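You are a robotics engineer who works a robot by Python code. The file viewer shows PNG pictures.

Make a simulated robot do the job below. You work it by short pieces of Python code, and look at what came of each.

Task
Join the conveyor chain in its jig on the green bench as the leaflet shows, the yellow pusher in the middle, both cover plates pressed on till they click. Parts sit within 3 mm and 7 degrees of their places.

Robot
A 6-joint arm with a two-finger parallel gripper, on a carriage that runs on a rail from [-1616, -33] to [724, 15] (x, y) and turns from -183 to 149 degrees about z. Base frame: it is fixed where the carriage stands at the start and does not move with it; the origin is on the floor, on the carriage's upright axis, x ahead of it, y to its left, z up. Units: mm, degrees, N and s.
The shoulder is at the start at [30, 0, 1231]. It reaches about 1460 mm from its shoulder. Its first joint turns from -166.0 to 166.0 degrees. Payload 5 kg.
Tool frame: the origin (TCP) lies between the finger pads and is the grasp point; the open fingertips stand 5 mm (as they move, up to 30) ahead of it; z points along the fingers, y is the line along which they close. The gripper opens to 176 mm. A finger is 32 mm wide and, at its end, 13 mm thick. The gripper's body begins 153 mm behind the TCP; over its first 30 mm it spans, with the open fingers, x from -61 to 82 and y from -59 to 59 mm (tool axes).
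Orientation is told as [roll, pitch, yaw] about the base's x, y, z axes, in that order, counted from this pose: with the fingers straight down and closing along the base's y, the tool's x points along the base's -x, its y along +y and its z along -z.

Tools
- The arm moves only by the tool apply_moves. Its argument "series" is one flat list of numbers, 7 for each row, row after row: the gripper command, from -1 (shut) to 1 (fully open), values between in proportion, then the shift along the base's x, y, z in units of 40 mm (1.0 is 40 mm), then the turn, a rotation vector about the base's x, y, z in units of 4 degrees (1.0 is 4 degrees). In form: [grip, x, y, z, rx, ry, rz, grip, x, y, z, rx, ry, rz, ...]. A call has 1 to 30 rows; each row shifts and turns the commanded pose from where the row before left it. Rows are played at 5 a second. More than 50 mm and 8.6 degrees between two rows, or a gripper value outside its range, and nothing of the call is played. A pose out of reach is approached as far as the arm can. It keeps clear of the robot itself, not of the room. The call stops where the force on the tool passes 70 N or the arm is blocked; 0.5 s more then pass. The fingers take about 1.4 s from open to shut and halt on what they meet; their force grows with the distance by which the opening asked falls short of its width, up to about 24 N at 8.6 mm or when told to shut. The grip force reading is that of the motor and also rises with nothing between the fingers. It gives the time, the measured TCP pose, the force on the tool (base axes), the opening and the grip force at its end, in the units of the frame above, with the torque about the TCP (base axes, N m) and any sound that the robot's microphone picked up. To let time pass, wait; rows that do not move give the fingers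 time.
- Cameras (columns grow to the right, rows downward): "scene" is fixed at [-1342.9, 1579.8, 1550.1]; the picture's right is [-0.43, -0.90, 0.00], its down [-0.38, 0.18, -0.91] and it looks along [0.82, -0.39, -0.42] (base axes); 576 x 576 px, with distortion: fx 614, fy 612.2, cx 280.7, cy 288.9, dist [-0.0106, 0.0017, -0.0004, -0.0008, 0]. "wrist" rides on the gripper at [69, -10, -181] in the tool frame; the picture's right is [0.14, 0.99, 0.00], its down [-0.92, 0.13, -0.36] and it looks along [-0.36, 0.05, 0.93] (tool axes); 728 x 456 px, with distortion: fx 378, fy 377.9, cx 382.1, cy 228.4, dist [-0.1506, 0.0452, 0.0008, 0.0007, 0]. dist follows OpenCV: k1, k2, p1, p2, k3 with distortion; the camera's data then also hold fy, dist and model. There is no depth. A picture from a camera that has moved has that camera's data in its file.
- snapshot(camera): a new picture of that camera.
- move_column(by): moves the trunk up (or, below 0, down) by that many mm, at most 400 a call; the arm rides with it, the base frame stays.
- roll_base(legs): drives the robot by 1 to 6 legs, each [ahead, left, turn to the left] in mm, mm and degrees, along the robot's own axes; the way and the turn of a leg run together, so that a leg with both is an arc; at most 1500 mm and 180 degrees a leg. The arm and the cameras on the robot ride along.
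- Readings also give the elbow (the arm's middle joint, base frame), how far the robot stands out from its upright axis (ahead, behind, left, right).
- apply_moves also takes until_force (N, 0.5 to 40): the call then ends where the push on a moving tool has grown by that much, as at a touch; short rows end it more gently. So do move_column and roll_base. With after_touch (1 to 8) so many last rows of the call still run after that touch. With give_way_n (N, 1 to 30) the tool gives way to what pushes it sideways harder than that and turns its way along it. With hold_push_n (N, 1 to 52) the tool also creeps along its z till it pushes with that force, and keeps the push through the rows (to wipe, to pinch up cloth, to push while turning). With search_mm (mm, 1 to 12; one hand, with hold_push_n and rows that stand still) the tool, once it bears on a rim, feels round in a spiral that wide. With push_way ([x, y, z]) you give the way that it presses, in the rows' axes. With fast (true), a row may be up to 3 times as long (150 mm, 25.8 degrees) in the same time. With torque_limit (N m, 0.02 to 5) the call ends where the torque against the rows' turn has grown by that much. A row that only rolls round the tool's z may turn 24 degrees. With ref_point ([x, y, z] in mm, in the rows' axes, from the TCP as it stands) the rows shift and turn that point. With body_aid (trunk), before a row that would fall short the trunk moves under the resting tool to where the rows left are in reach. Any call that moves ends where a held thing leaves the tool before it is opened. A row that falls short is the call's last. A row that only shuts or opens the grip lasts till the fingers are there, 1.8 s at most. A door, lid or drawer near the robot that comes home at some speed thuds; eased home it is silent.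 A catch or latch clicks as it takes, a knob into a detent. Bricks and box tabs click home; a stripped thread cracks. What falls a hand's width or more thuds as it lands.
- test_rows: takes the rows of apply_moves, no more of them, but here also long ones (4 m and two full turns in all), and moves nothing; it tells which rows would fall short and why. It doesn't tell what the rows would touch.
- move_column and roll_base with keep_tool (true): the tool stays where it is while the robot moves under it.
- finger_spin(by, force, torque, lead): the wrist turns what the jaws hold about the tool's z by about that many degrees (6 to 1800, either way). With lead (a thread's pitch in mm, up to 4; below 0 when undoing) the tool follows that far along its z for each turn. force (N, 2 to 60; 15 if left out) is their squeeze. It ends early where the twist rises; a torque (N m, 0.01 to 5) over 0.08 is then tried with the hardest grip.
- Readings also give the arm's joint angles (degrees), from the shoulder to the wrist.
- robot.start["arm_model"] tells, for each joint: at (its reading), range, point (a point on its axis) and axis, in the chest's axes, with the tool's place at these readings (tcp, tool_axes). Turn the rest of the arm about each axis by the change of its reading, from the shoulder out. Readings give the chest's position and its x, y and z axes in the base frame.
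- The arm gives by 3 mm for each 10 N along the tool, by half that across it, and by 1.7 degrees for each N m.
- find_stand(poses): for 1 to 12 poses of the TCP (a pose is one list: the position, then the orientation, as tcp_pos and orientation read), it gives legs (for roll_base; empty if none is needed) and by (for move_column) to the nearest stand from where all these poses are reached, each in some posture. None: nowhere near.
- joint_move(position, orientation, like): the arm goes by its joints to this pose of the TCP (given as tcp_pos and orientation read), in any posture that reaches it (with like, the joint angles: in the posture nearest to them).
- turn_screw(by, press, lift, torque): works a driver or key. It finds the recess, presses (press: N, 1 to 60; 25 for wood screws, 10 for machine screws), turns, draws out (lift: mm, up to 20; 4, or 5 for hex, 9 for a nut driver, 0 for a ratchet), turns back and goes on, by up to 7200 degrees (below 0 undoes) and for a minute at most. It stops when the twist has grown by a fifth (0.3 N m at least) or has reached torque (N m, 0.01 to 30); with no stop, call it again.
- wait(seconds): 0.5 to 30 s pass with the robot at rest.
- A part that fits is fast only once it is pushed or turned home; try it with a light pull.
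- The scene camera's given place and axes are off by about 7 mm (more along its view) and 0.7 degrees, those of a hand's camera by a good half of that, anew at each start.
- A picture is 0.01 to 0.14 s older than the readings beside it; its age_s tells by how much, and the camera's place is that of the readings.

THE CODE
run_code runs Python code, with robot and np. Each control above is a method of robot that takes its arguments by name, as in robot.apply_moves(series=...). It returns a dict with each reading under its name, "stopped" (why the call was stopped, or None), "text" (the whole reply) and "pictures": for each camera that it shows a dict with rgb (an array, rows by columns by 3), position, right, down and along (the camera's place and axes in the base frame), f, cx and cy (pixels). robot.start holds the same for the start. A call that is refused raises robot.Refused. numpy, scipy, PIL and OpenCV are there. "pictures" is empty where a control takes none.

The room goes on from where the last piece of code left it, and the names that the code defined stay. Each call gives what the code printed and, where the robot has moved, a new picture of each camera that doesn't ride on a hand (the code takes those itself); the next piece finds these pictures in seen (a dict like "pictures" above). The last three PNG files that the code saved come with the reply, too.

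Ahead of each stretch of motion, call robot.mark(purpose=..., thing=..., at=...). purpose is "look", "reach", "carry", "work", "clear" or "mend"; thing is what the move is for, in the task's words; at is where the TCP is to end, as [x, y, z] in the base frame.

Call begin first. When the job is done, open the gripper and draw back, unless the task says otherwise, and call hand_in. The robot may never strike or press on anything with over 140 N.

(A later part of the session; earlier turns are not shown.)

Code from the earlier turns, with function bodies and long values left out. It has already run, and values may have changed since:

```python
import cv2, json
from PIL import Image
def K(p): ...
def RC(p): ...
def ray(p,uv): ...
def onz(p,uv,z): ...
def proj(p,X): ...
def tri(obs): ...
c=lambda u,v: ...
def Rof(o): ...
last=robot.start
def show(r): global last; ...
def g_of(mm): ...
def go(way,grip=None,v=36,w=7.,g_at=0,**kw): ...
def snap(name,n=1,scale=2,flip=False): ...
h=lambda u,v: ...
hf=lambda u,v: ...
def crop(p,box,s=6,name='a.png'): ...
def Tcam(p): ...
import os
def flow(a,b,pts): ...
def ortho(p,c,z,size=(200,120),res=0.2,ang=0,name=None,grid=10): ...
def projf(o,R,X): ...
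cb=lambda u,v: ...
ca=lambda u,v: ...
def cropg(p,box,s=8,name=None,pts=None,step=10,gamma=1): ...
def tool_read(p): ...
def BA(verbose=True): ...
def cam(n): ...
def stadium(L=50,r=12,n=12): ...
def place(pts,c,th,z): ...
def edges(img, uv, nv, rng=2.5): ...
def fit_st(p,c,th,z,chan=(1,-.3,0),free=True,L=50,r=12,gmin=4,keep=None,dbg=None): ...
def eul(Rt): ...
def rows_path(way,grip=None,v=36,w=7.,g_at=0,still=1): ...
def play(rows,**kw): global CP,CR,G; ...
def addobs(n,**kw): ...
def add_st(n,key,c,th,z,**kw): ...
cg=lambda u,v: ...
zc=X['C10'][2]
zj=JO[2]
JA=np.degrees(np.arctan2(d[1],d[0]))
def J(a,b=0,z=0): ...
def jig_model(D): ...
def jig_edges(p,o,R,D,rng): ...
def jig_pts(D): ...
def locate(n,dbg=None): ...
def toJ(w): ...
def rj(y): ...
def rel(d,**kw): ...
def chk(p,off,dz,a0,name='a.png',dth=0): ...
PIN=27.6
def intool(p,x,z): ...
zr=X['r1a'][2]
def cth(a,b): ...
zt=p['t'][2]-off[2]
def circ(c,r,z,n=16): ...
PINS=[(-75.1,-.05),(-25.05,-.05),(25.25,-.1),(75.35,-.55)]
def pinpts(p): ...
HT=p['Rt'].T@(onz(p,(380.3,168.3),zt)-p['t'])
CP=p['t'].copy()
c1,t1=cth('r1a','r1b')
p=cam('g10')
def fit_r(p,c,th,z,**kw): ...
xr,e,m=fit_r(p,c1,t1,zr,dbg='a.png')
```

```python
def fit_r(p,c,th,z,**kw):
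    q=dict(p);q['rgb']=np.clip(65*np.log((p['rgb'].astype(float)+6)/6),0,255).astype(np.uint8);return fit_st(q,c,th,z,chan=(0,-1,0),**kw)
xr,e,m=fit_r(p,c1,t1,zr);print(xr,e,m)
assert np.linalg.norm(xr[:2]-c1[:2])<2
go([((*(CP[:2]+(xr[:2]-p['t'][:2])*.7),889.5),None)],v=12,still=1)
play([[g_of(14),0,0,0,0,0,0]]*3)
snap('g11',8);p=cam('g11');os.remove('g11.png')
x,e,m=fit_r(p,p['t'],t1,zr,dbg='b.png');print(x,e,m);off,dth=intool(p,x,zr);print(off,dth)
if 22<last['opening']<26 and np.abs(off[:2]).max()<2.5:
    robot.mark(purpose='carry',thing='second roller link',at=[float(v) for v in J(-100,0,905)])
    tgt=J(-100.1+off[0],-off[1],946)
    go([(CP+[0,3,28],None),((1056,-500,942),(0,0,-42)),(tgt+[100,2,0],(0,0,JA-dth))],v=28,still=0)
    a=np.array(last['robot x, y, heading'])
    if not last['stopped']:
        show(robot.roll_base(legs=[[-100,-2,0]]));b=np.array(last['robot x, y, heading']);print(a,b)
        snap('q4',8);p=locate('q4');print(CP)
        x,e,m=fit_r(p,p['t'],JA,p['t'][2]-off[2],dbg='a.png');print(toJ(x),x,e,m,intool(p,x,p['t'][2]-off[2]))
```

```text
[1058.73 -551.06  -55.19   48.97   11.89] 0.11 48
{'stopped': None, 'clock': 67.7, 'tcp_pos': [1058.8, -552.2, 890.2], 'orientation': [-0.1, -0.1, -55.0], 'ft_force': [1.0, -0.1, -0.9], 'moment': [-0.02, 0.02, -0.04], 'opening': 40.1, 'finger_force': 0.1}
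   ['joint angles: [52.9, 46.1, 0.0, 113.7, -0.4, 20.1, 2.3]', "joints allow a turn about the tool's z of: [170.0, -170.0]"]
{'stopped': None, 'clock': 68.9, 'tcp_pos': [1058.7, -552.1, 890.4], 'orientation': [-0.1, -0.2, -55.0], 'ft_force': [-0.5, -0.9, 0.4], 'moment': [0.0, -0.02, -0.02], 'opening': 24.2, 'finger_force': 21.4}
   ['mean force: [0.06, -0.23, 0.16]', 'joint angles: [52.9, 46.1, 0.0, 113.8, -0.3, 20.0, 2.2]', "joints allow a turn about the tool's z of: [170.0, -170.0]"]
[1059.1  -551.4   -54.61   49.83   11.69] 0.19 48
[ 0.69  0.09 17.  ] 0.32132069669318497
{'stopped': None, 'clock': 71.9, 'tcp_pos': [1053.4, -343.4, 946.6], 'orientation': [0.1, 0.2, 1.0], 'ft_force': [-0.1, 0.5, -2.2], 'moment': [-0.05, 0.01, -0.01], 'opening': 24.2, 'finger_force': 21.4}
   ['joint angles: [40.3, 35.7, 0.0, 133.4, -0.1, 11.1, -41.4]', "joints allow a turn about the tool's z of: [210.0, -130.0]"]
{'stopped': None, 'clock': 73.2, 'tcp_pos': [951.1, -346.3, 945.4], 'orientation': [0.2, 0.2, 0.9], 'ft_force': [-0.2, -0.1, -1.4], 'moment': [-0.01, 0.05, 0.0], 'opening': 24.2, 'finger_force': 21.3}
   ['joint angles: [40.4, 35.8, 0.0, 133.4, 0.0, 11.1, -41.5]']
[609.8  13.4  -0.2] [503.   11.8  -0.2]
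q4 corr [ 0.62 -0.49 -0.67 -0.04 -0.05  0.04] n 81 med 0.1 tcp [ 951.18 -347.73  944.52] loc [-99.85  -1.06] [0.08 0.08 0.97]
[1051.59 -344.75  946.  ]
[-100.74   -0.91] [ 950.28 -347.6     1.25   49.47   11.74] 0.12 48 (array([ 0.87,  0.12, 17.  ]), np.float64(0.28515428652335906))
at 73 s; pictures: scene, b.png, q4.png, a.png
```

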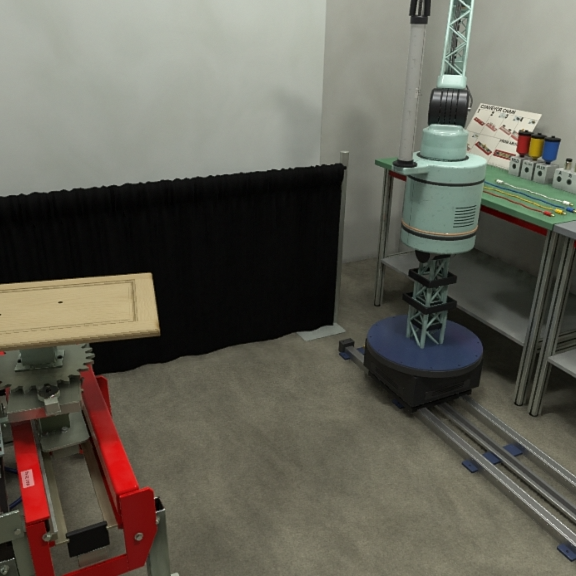

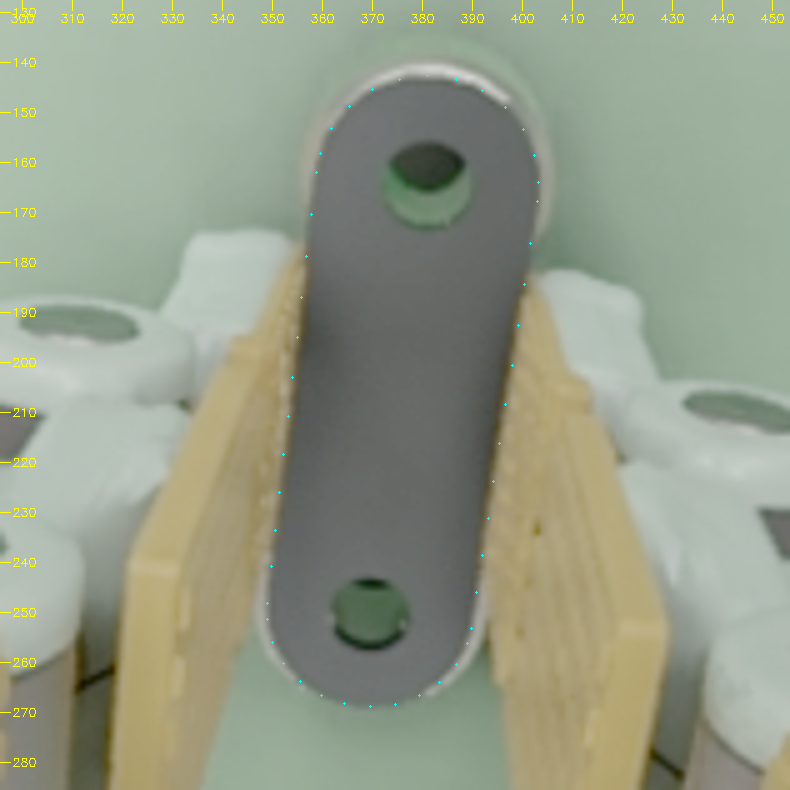

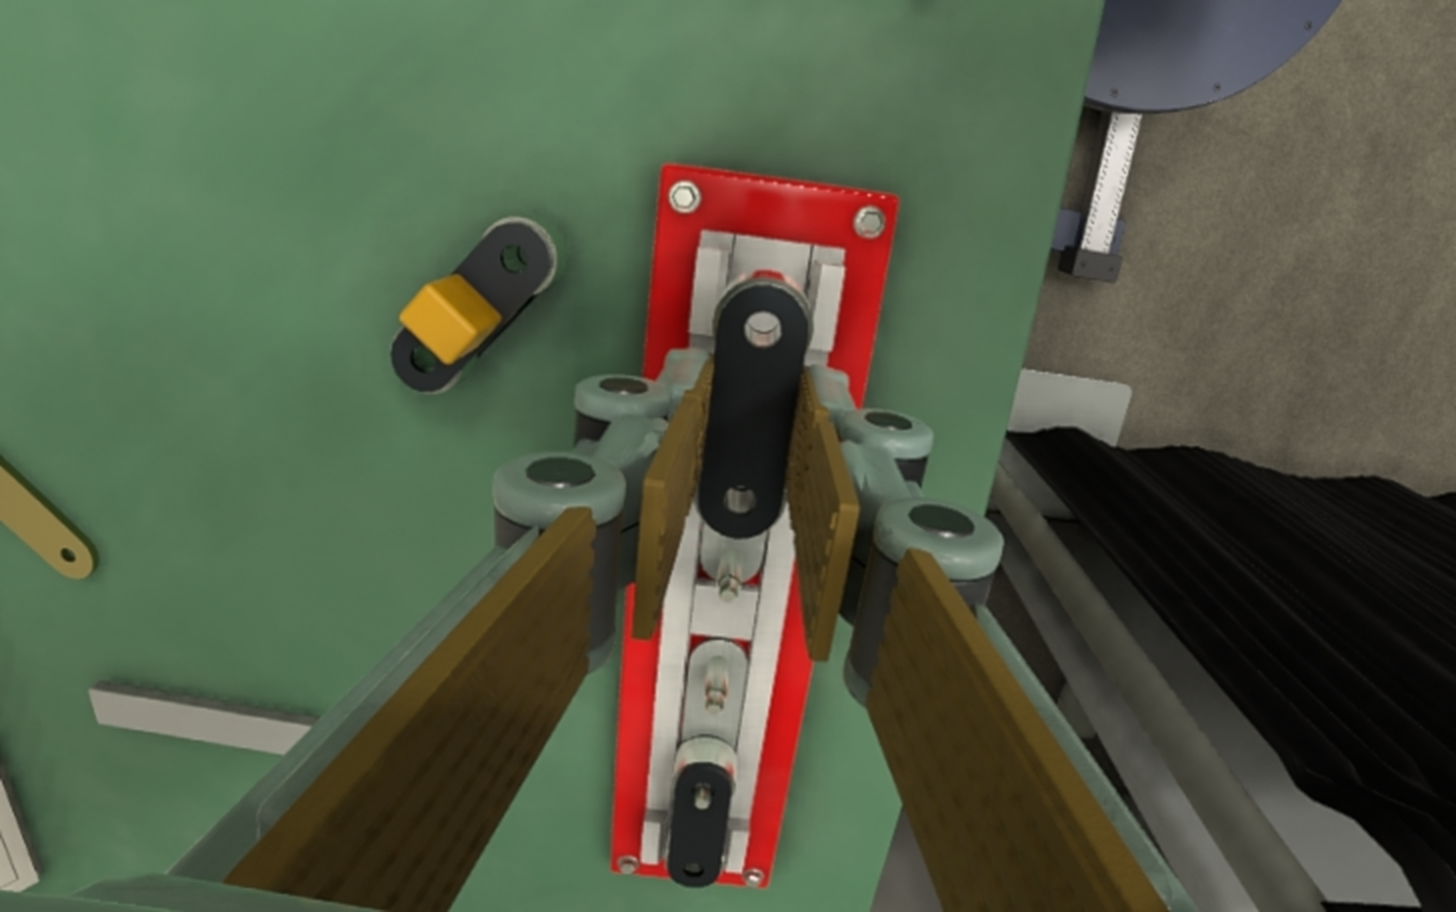

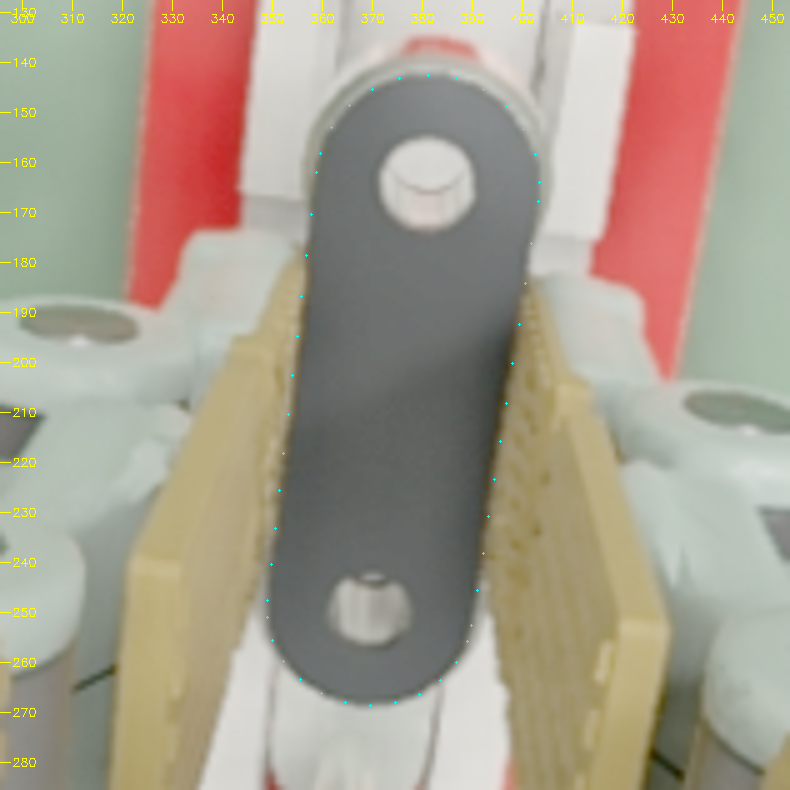

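```python
CP=p['t'].copy();OT=np.array([.8,.1,16.8])
def part(p): return toJ(p['t']+p['Rt']@OT)
def dJ(e): return J(e[0],e[1])-J(0,0)
goal=np.array([-100.1,-.05]);d=dJ(goal-part(p))*.8
go([(CP+d+[0,0,-6],None),(CP+d+[0,0,-15],None)],v=3,still=1,until_force=4)
snap('q5',8);p=locate('q5');os.remove('q5.png');print(part(p))
if not last['stopped'] and np.abs(goal-part(p)).max()<1.5:
    d=dJ(goal-part(p))
    go([(CP+d+[0,0,-1.5],None),(CP+d+[-.2,-.2,-30],None)],v=2,still=0,until_force=4)
    snap('q6',8);p=locate('q6');print(part(p),'bottom over jig',p['t'][2]-OT[2]-20.3-zj)
_=cropg(p,(320,125,440,345),5,'a.png',pinpts(p),gamma=.8)
```

```text
{'stopped': None, 'clock': 75.2, 'tcp_pos': [950.7, -345.5, 929.8], 'orientation': [0.1, -0.1, 0.9], 'ft_force': [-0.8, -0.1, -1.9], 'moment': [0.03, -0.03, -0.01], 'opening': 24.2, 'finger_force': 21.3}
   ['joint angles: [40.3, 37.3, 0.0, 133.7, 0.4, 9.1, -41.8]', "joints allow a turn about the tool's z of: [210.0, -130.0]"]
q5 corr [ 0.13 -0.89 -0.15 -0.06 -0.04  0.1 ] n 75 med 0.11 tcp [ 951.03 -346.46  929.85] loc [-99.97   0.21] [ 0.03 -0.05  0.92]
[-100.76    0.32]
{'stopped': "stopped in row 15: the force on the tool changed by as much as was asked; the commanded pose now lies on the row's line, as far along as the tool got", 'clock': 78.7, 'tcp_pos': [951.0, -346.4, 906.4], 'orientation': [0.2, -0.1, 1.1], 'ft_force': [0.5, 0.9, -0.4], 'moment': [0.0, 0.0, 0.02], 'opening': 24.2, 'finger_force': 21.2}
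   ['joint angles: [40.4, 39.8, 0.0, 133.6, 2.1, 6.6, -43.9]', "joints allow a turn about the tool's z of: [220.0, -130.0]", "stopped in row 15: the force on the tool changed by as much as was asked; the commanded pose now lies on the row's line, as far along as the tool got"]
q6 corr [ 0.28 -1.14 -0.32 -0.05 -0.03  0.13] n 72 med 0.11 tcp [ 951.86 -347.69  905.58] loc [-99.16  -1.04] [ 0.16 -0.18  1.16]
[-99.91  -0.89] bottom over jig 0.2893068624816806
at 79 s; pictures: scene, q6.png, a.png
```

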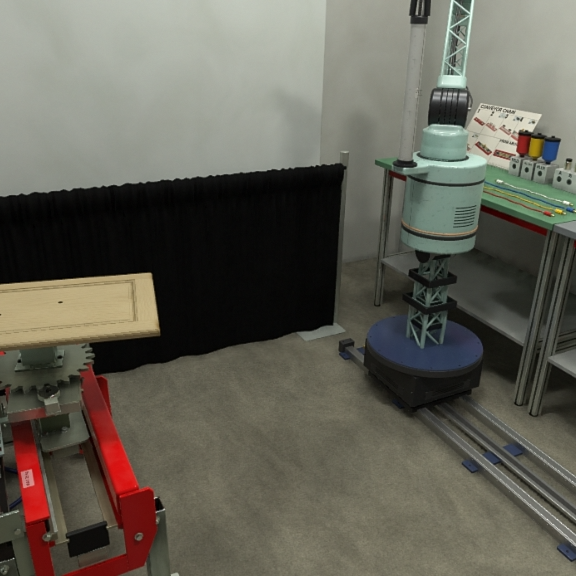

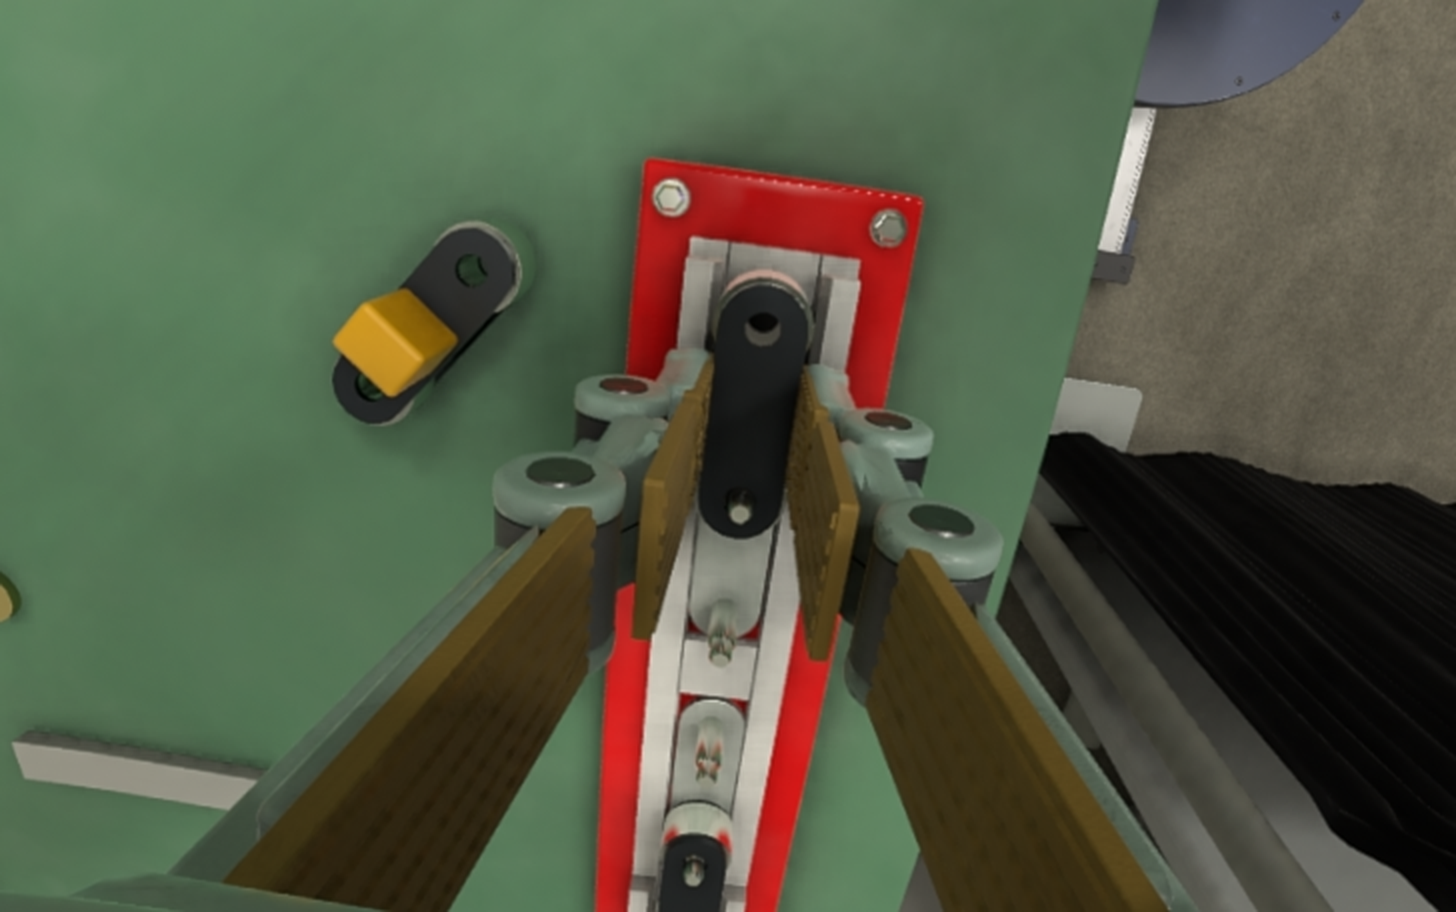

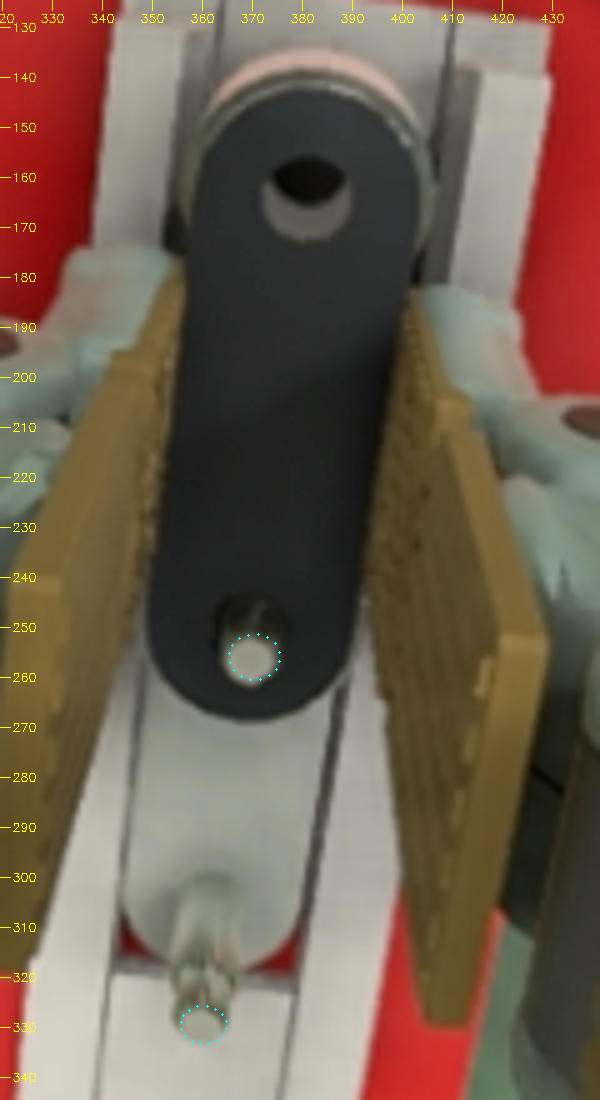

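```python
CP=p['t'].copy()
robot.mark(purpose='clear',thing='second roller link',at=[952,-347.7,935])
play([[g_of(40),0,0,0,0,0,0]])
c3,t3=cth('pa','pb');print(c3,t3)
robot.mark(purpose='reach',thing='link with the yellow pusher',at=[float(c3[0]),float(c3[1]),887])
go([(CP+[0,0,30],None),((950,-375,946),(0,0,-8)),((c3[0],c3[1]+6,940),(0,0,t3+1)),((c3[0],c3[1],910),(0,0,t3))],g_of(40),v=30,still=2)
snap('g12',8);p=locate('g12');print(CP)
ends=lambda a,b:np.abs(a[:,0])>20
xr,e,m=fit_r(p,c3,t3,zr,dbg='a.png',keep=ends);print(xr,e,m)
```

```text
{'stopped': None, 'clock': 79.7, 'tcp_pos': [951.4, -347.0, 905.7], 'orientation': [0.2, -0.1, 1.1], 'ft_force': [-0.4, 0.0, 0.0], 'moment': [-0.03, 0.0, 0.01], 'opening': 39.9, 'finger_force': 0.0}
   ['mean force: [0.22, 0.39, -0.12]', 'joint angles: [40.5, 39.8, 0.0, 133.6, 2.1, 6.6, -44.0]', "joints allow a turn about the tool's z of: [220.0, -130.0]"]
[ 943.4  -447.26  873.11] -38.66866171240412
{'stopped': None, 'clock': 82.3, 'tcp_pos': [942.4, -446.2, 910.5], 'orientation': [0.3, 0.1, -38.6], 'ft_force': [0.1, 0.2, 0.8], 'moment': [-0.02, -0.02, 0.04], 'opening': 39.9, 'finger_force': 0.1}
   ['joint angles: [48.1, 41.1, 0.0, 125.4, 1.0, 13.6, -10.6]', "joints allow a turn about the tool's z of: [180.0, -160.0]"]
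g12 corr [ 0.64 -0.67 -0.52 -0.03  0.   -0.01] n 68 med 0.11 tcp [ 943.58 -447.19  910.05] loc [-109.72 -100.32] [  0.21   0.02 -38.63]
[ 943.4  -447.26  910.  ]
[ 944.1  -446.73  -38.58   49.26   11.76] 0.1 32
at 82 s; pictures: scene, g12.png, a.png
```

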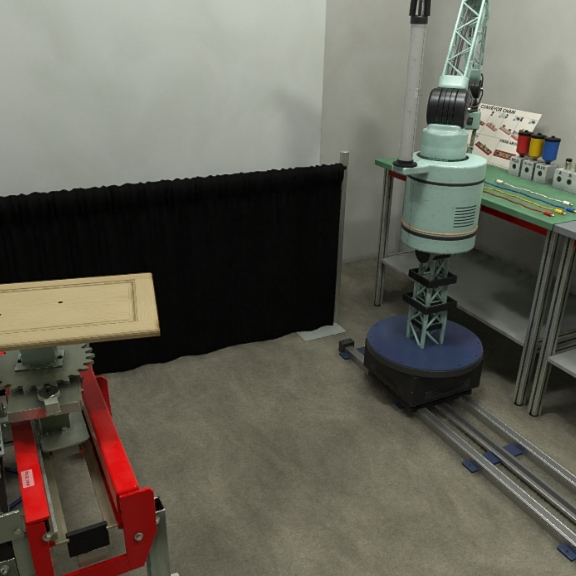

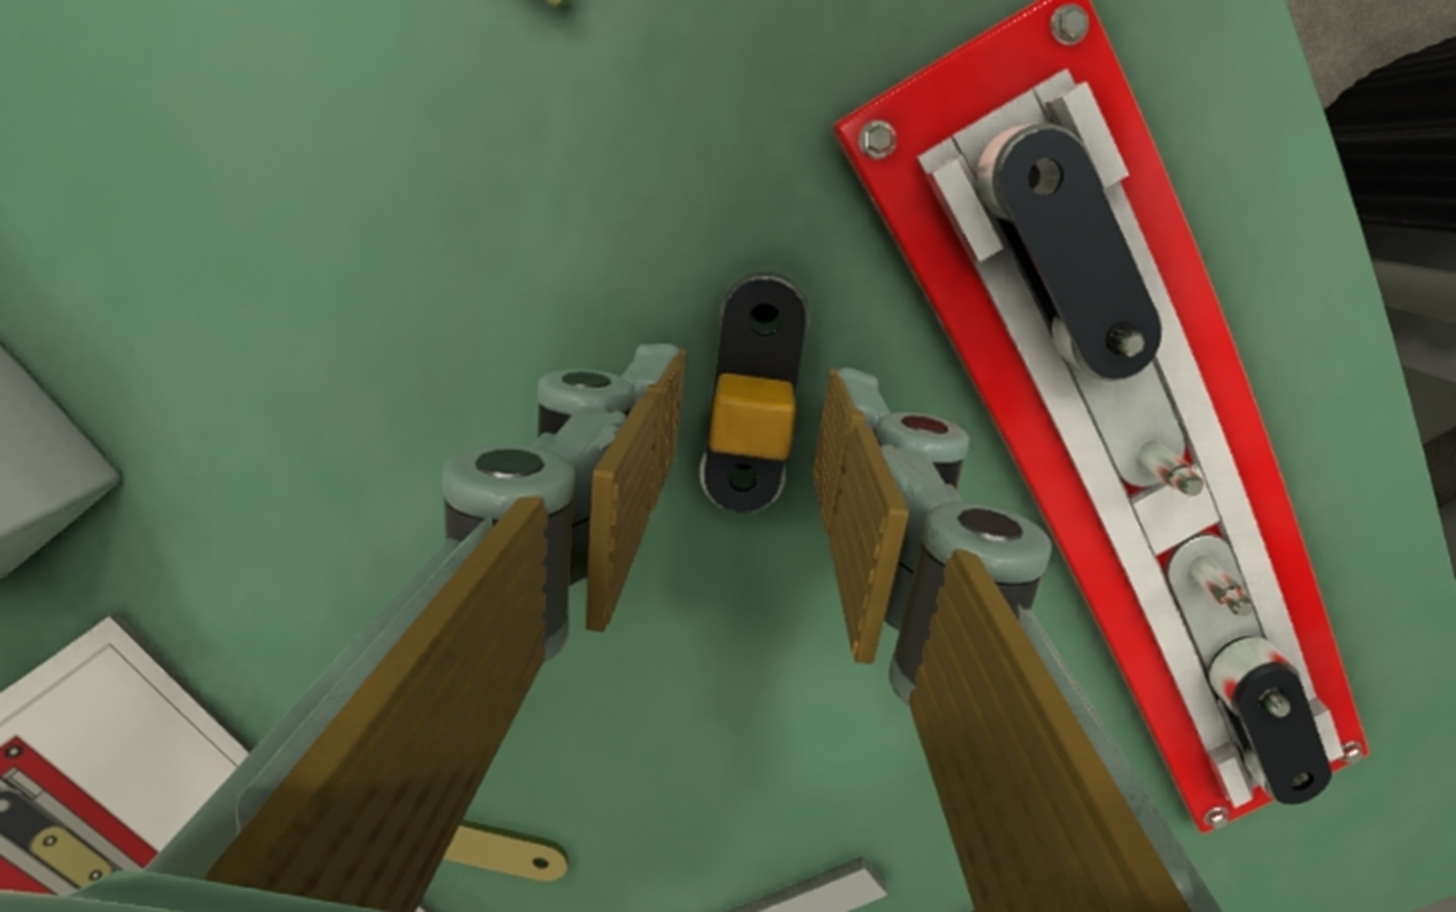

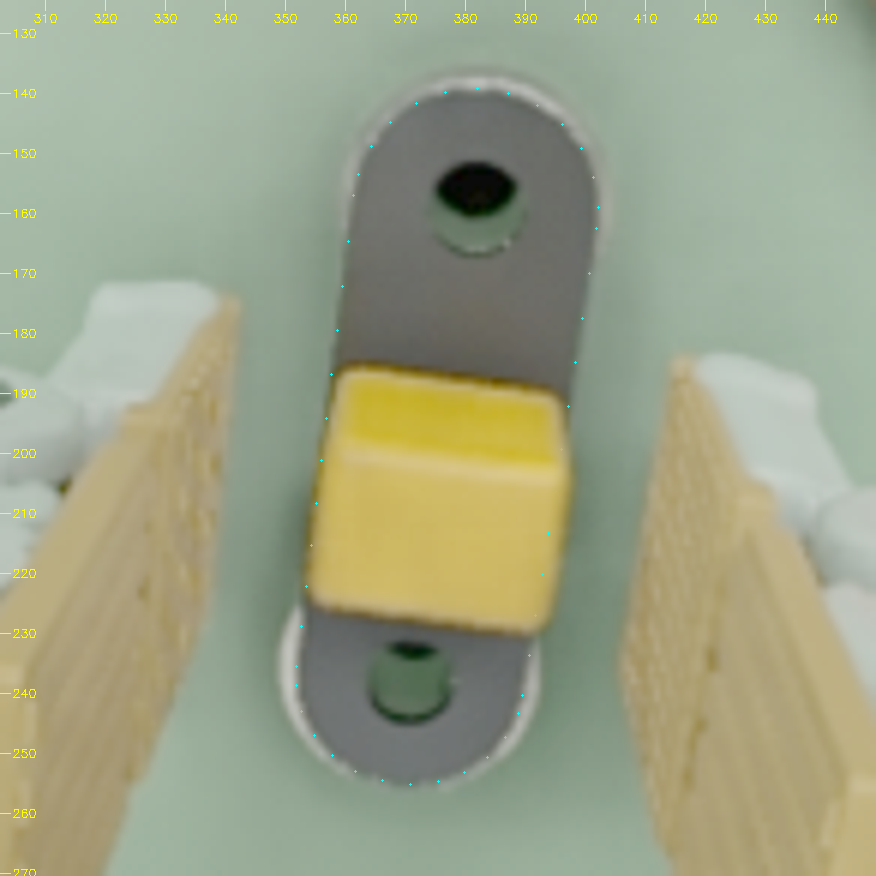

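```python
_=cropg(p,(540,150,670,370),6,'b.png',pinpts(p),gamma=.9)
go([((944.0,-446.9,889),None)],v=12,still=1)
play([[g_of(14),0,0,0,0,0,0]]*3)
snap('g13',8);p=locate('g13');os.remove('g13.png')
x,e,m=fit_r(p,p['t'],t3,zr,keep=ends);print(x,e,m);off,dth=intool(p,x,zr);print(off,dth)
if 22<last['opening']<26 and np.abs(off[:2]).max()<2.5:
    robot.mark(purpose='carry',thing='link with the yellow pusher',at=[float(v) for v in J(0,0,905)])
    tgt=J(0.1+off[0],-off[1],zj+PIN+20.3+off[2]+5)
    go([(CP+[2,2,28],None),((975,-415,946),(0,0,-26)),(tgt+[-5,-5,7],(0,0,JA-1)),(tgt,(0,0,JA-.25))],v=25,still=3)
    snap('q7',8);p=locate('q7');print(CP)
    x,e,m=fit_r(p,p['t'],JA,p['t'][2]-off[2],dbg='a.png',keep=ends);print(toJ(x),x,e,m,intool(p,x,p['t'][2]-off[2]))
```

```text
{'stopped': None, 'clock': 83.4, 'tcp_pos': [945.0, -446.5, 890.0], 'orientation': [0.2, 0.1, -38.6], 'ft_force': [0.0, 0.4, -1.3], 'moment': [-0.01, 0.02, 0.01], 'opening': 39.9, 'finger_force': 0.0}
   ['joint angles: [48.0, 43.1, 0.0, 125.5, 1.1, 11.6, -10.6]', "joints allow a turn about the tool's z of: [180.0, -160.0]"]
{'stopped': None, 'clock': 84.6, 'tcp_pos': [945.0, -446.6, 890.0], 'orientation': [0.2, 0.1, -38.6], 'ft_force': [-1.5, -0.1, 0.9], 'moment': [0.13, 0.17, 0.0], 'opening': 24.1, 'finger_force': 21.3}
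   ['mean force: [-0.03, 0.08, 0.12]', 'joint angles: [48.0, 43.1, 0.0, 125.5, 1.0, 11.6, -10.6]', "joints allow a turn about the tool's z of: [180.0, -160.0]"]
g13 corr [ 0.03  0.31 -0.8   0.03  0.03  0.07] n 64 med 0.11 tcp [ 944.75 -446.61  888.85] loc [-108.53  -99.77] [  0.23   0.15 -38.58]
[ 944.79 -446.39  -38.53   49.54   11.78] 0.1 32
[ 0.07  0.13 15.79] 0.05392655384334688
{'stopped': None, 'clock': 87.2, 'tcp_pos': [1052.4, -344.6, 936.5], 'orientation': [0.1, -0.1, 1.1], 'ft_force': [0.4, -0.7, -2.4], 'moment': [0.01, 0.01, 0.01], 'opening': 23.4, 'finger_force': 21.6}
   ['joint angles: [34.2, 39.2, 0.0, 123.6, 0.3, 17.1, -35.6]', "joints allow a turn about the tool's z of: [210.0, -130.0]"]
q7 corr [ 0.06 -1.   -0.6  -0.06 -0.    0.08] n 67 med 0.2 tcp [1052.67 -344.79  936.21] loc [ 1.68 -0.44] [-0.03 -0.1   1.09]
[1051.15 -344.52  936.88]
[ 1.53 -0.32] [1052.51 -344.68    1.11   49.66   11.76] 0.09 32 (array([ 0.18,  0.13, 15.79]), np.float64(0.01752143167616471))
at 87 s; pictures: scene, b.png, q7.png, a.png
```

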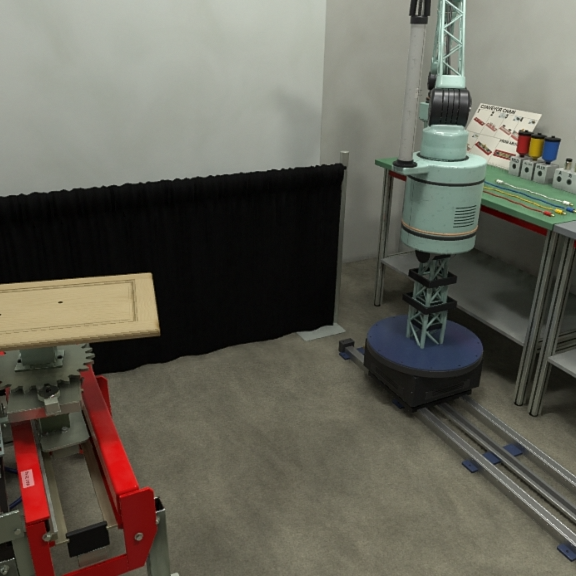

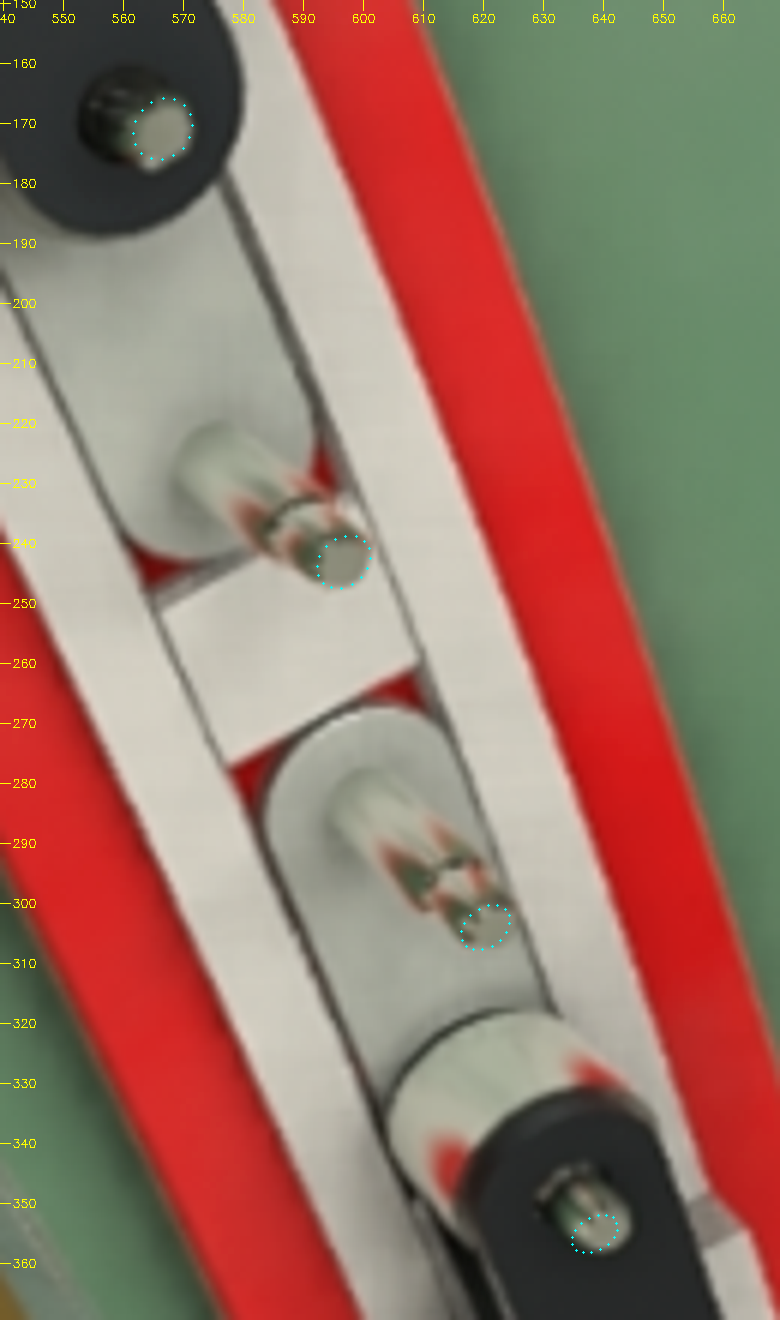

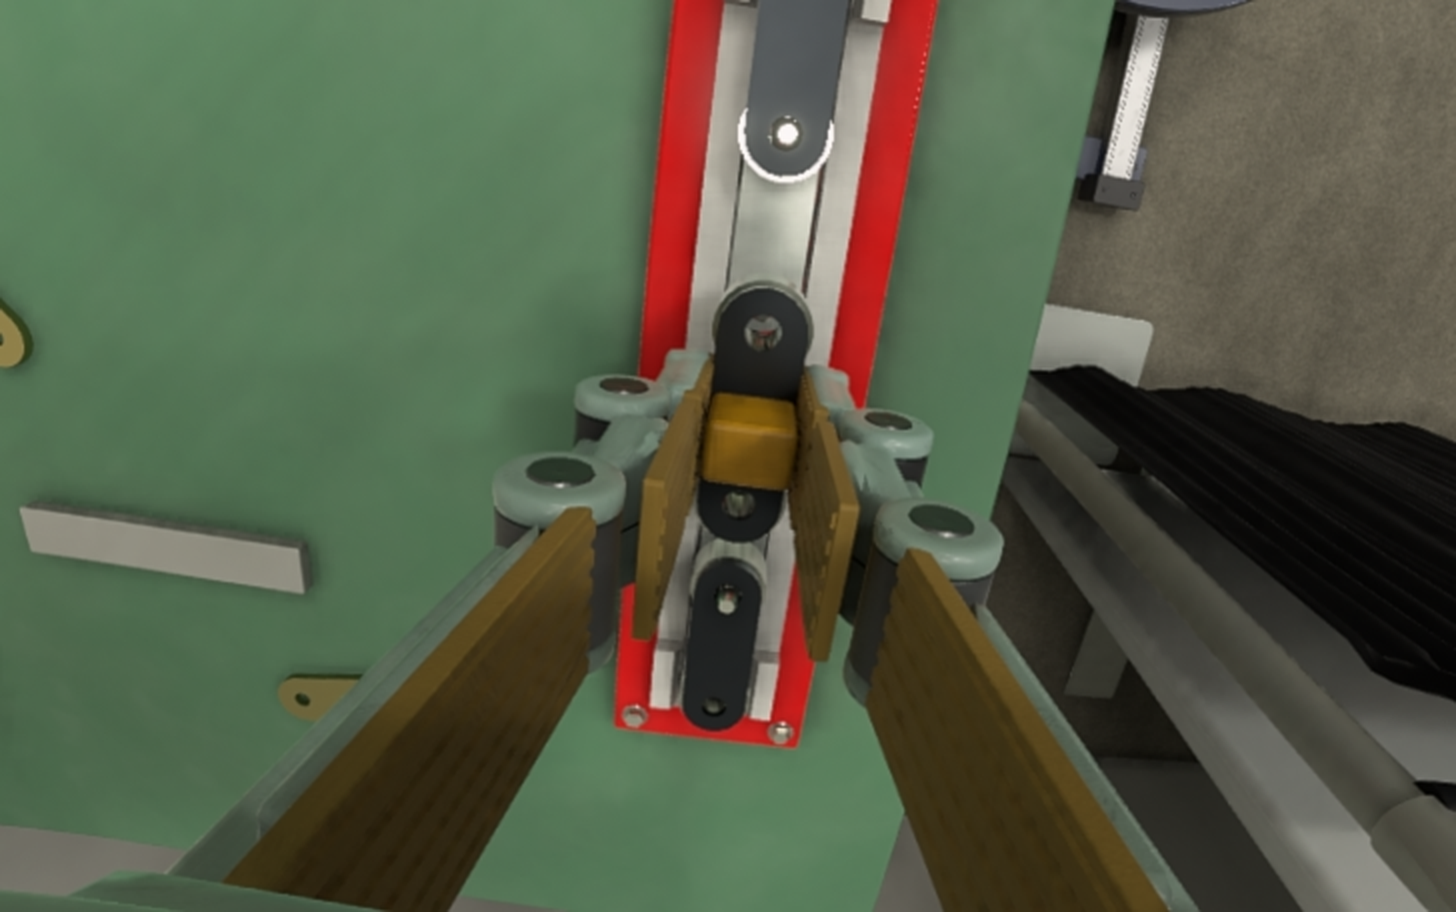

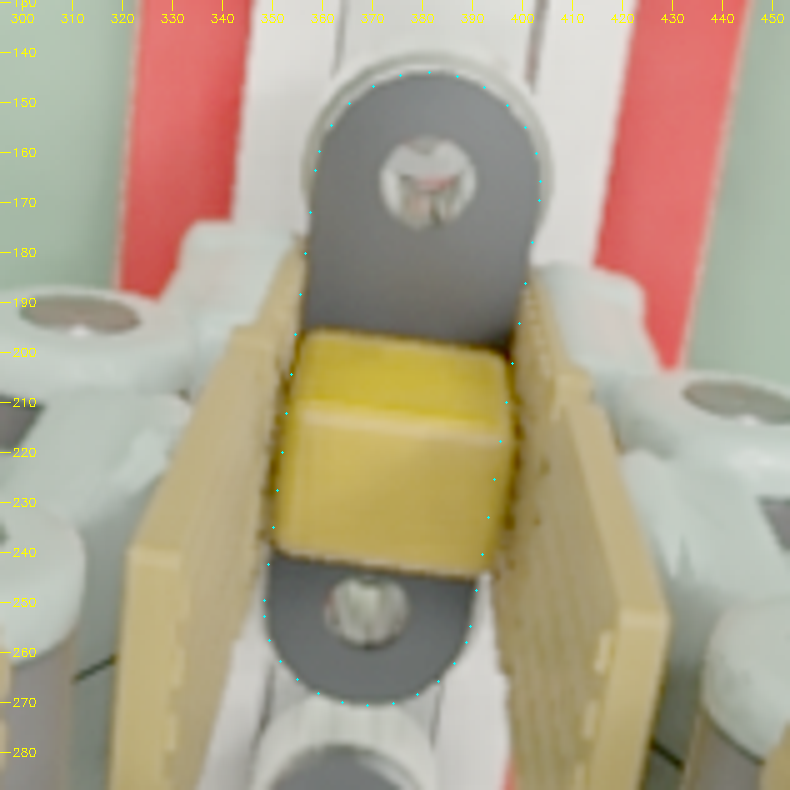

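```python
OT=np.array([.13,.13,15.8]);goal=np.array([.15,0]);d=dJ(goal-part(p))*.8
go([(CP+d+[0,0,-2],(0,0,JA+.1)),(CP+d+[0,0,-8],None)],v=2.5,still=1,until_force=4)
snap('q8',8);p=locate('q8');os.remove('q8.png');print(part(p))
if not last['stopped'] and np.abs(goal-part(p)).max()<1.5:
    d=dJ(goal-part(p))*.8
    go([(CP+d+[0,0,-1.5],None),(CP+d+[0,0,-30],None)],v=2,still=0,until_force=4)
    snap('q9',8);p=locate('q9');print(part(p),'bottom over jig',p['t'][2]-OT[2]-20.3-zj)
_=cropg(p,(320,45,440,345),4,'a.png',pinpts(p),gamma=.8)
```

```text
{'stopped': None, 'clock': 88.8, 'tcp_pos': [1049.9, -343.3, 928.3], 'orientation': [0.1, 0.1, 1.4], 'ft_force': [0.8, 0.8, -2.5], 'moment': [-0.01, -0.02, -0.03], 'opening': 23.4, 'finger_force': 21.1}
   ['joint angles: [34.2, 39.8, 0.0, 123.9, 0.1, 16.4, -36.0]', "joints allow a turn about the tool's z of: [210.0, -130.0]"]
q8 corr [ 0.35 -0.82  0.05 -0.05 -0.07  0.06] n 67 med 0.19 tcp [1050.55 -344.26  928.84] loc [-0.42  0.14] [ 0.03 -0.    1.59]
[-0.55  0.28]
{'stopped': "stopped in row 16: the force on the tool changed by as much as was asked; the commanded pose now lies on the row's line, as far along as the tool got", 'clock': 92.5, 'tcp_pos': [1051.5, -343.5, 905.8], 'orientation': [0.1, 0.1, 1.4], 'ft_force': [0.4, -0.8, 0.4], 'moment': [0.01, 0.01, 0.01], 'opening': 23.4, 'finger_force': 21.5}
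   ['joint angles: [34.1, 42.0, 0.0, 123.9, 0.1, 14.2, -35.9]', "joints allow a turn about the tool's z of: [210.0, -130.0]", "stopped in row 16: the force on the tool changed by as much as was asked; the commanded pose now lies on the row's line, as far along as the tool got"]
q9 corr [ 0.08 -1.03 -0.35 -0.06 -0.    0.08] n 71 med 0.2 tcp [1051.07 -343.78  904.58] loc [0.11 0.61] [0.03 0.04 1.58]
[-0.03  0.75] bottom over jig 0.29657544269184655
at 93 s; pictures: scene, q9.png, a.png
```

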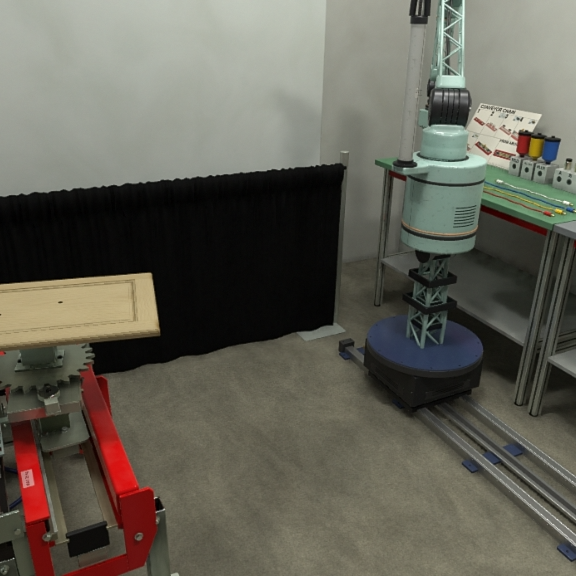

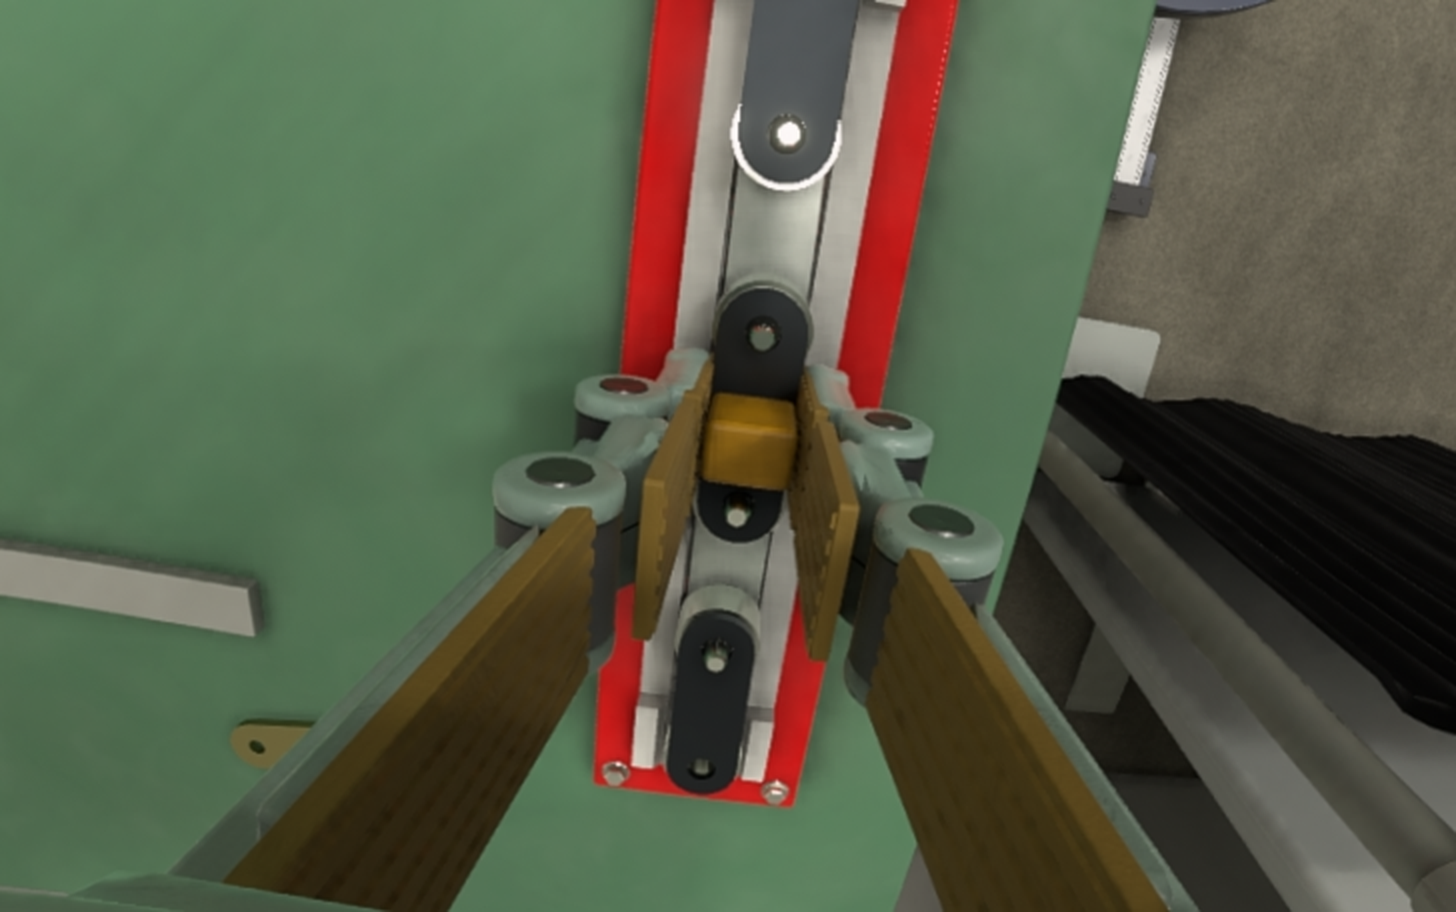

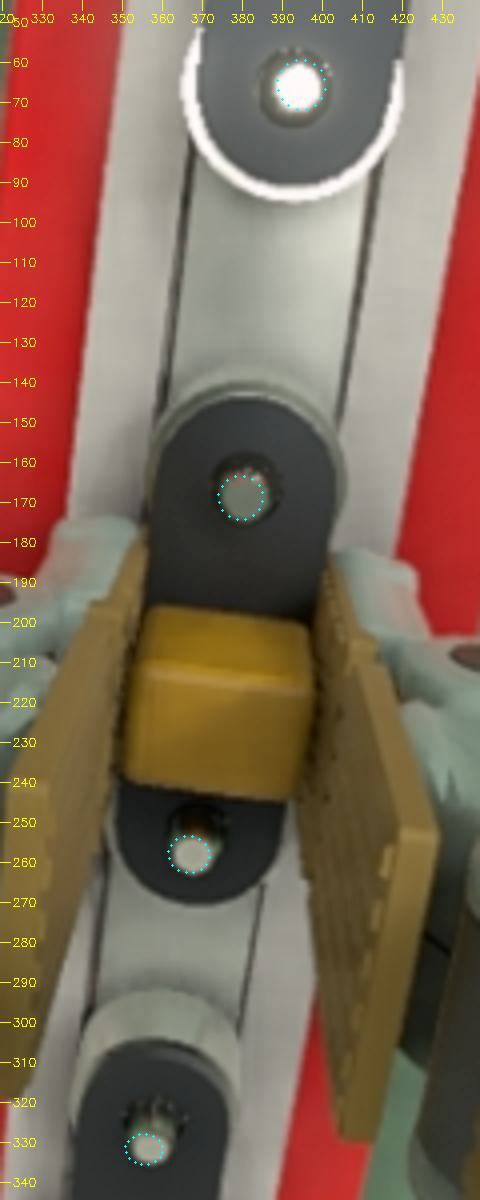

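```python
CP=p['t'].copy()
robot.mark(purpose='clear',thing='link with the yellow pusher',at=[1051,-344,952])
play([[g_of(40),0,0,0,0,0,0]])
snap('q10',10);p=locate('q10');os.remove('q10.png')
ims=[ortho(p,J(q[0]),zj+PIN,(16,16),0.045,JA,None,grid=2) for q in PINS]
for im in ims: cv2.drawMarker(im,(177,177),(0,255,255),0,12)
Image.fromarray(np.hstack(ims)).save('b.png')
c4,t4=cth('C20','C21');print(c4,t4)
robot.mark(purpose='reach',thing='first cover plate',at=[float(c4[0]),float(c4[1]),879])
go([(CP+[0,0,48],None),((1078,-372,958),(0,0,-8)),((c4[0]-10,c4[1]+9,920),(0,0,t4+3)),((c4[0],c4[1],894),(0,0,t4))],g_of(33),g_at=4,still=2)
snap('g14',8);p=cam('g14');print(CP,p['t'],eul(p['Rt']))
xr,e,m=fit_st(p,c4,t4,zc);print(xr,e,m)
```

```text
{'stopped': None, 'clock': 93.3, 'tcp_pos': [1051.5, -343.5, 905.7], 'orientation': [0.1, 0.1, 1.4], 'ft_force': [0.4, -1.0, -0.2], 'moment': [0.03, -0.05, 0.0], 'opening': 40.1, 'finger_force': 0.1}
   ['mean force: [-0.24, -0.13, -0.04]', 'joint angles: [34.1, 42.0, 0.0, 123.9, 0.1, 14.2, -35.9]', "joints allow a turn about the tool's z of: [210.0, -130.0]"]
q10 corr [-0.02 -1.04 -0.27 -0.06 -0.01  0.08] n 85 med 0.2 tcp [1050.99 -343.8   904.62] loc [0.03 0.6 ] [0.03 0.03 1.58]
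[1232.33 -501.84  856.49] -79.38091536375016
{'stopped': None, 'clock': 96.9, 'tcp_pos': [1232.4, -500.7, 893.1], 'orientation': [0.1, 0.0, -79.4], 'ft_force': [-0.2, 1.1, -0.8], 'moment': [0.04, 0.02, -0.02], 'opening': 33.0, 'finger_force': 0.1}
   ['joint angles: [36.0, 53.6, 0.0, 90.1, 0.2, 36.2, 43.1]', "joints allow a turn about the tool's z of: [130.0, -210.0]"]
[1232.33 -501.84  894.  ] [1232.12 -500.67  893.33] [  0.01   0.04 -79.44]
[1232.16 -501.85  -79.44   49.37   12.05] 0.09 48
at 97 s; pictures: scene, b.png, g14.png
```

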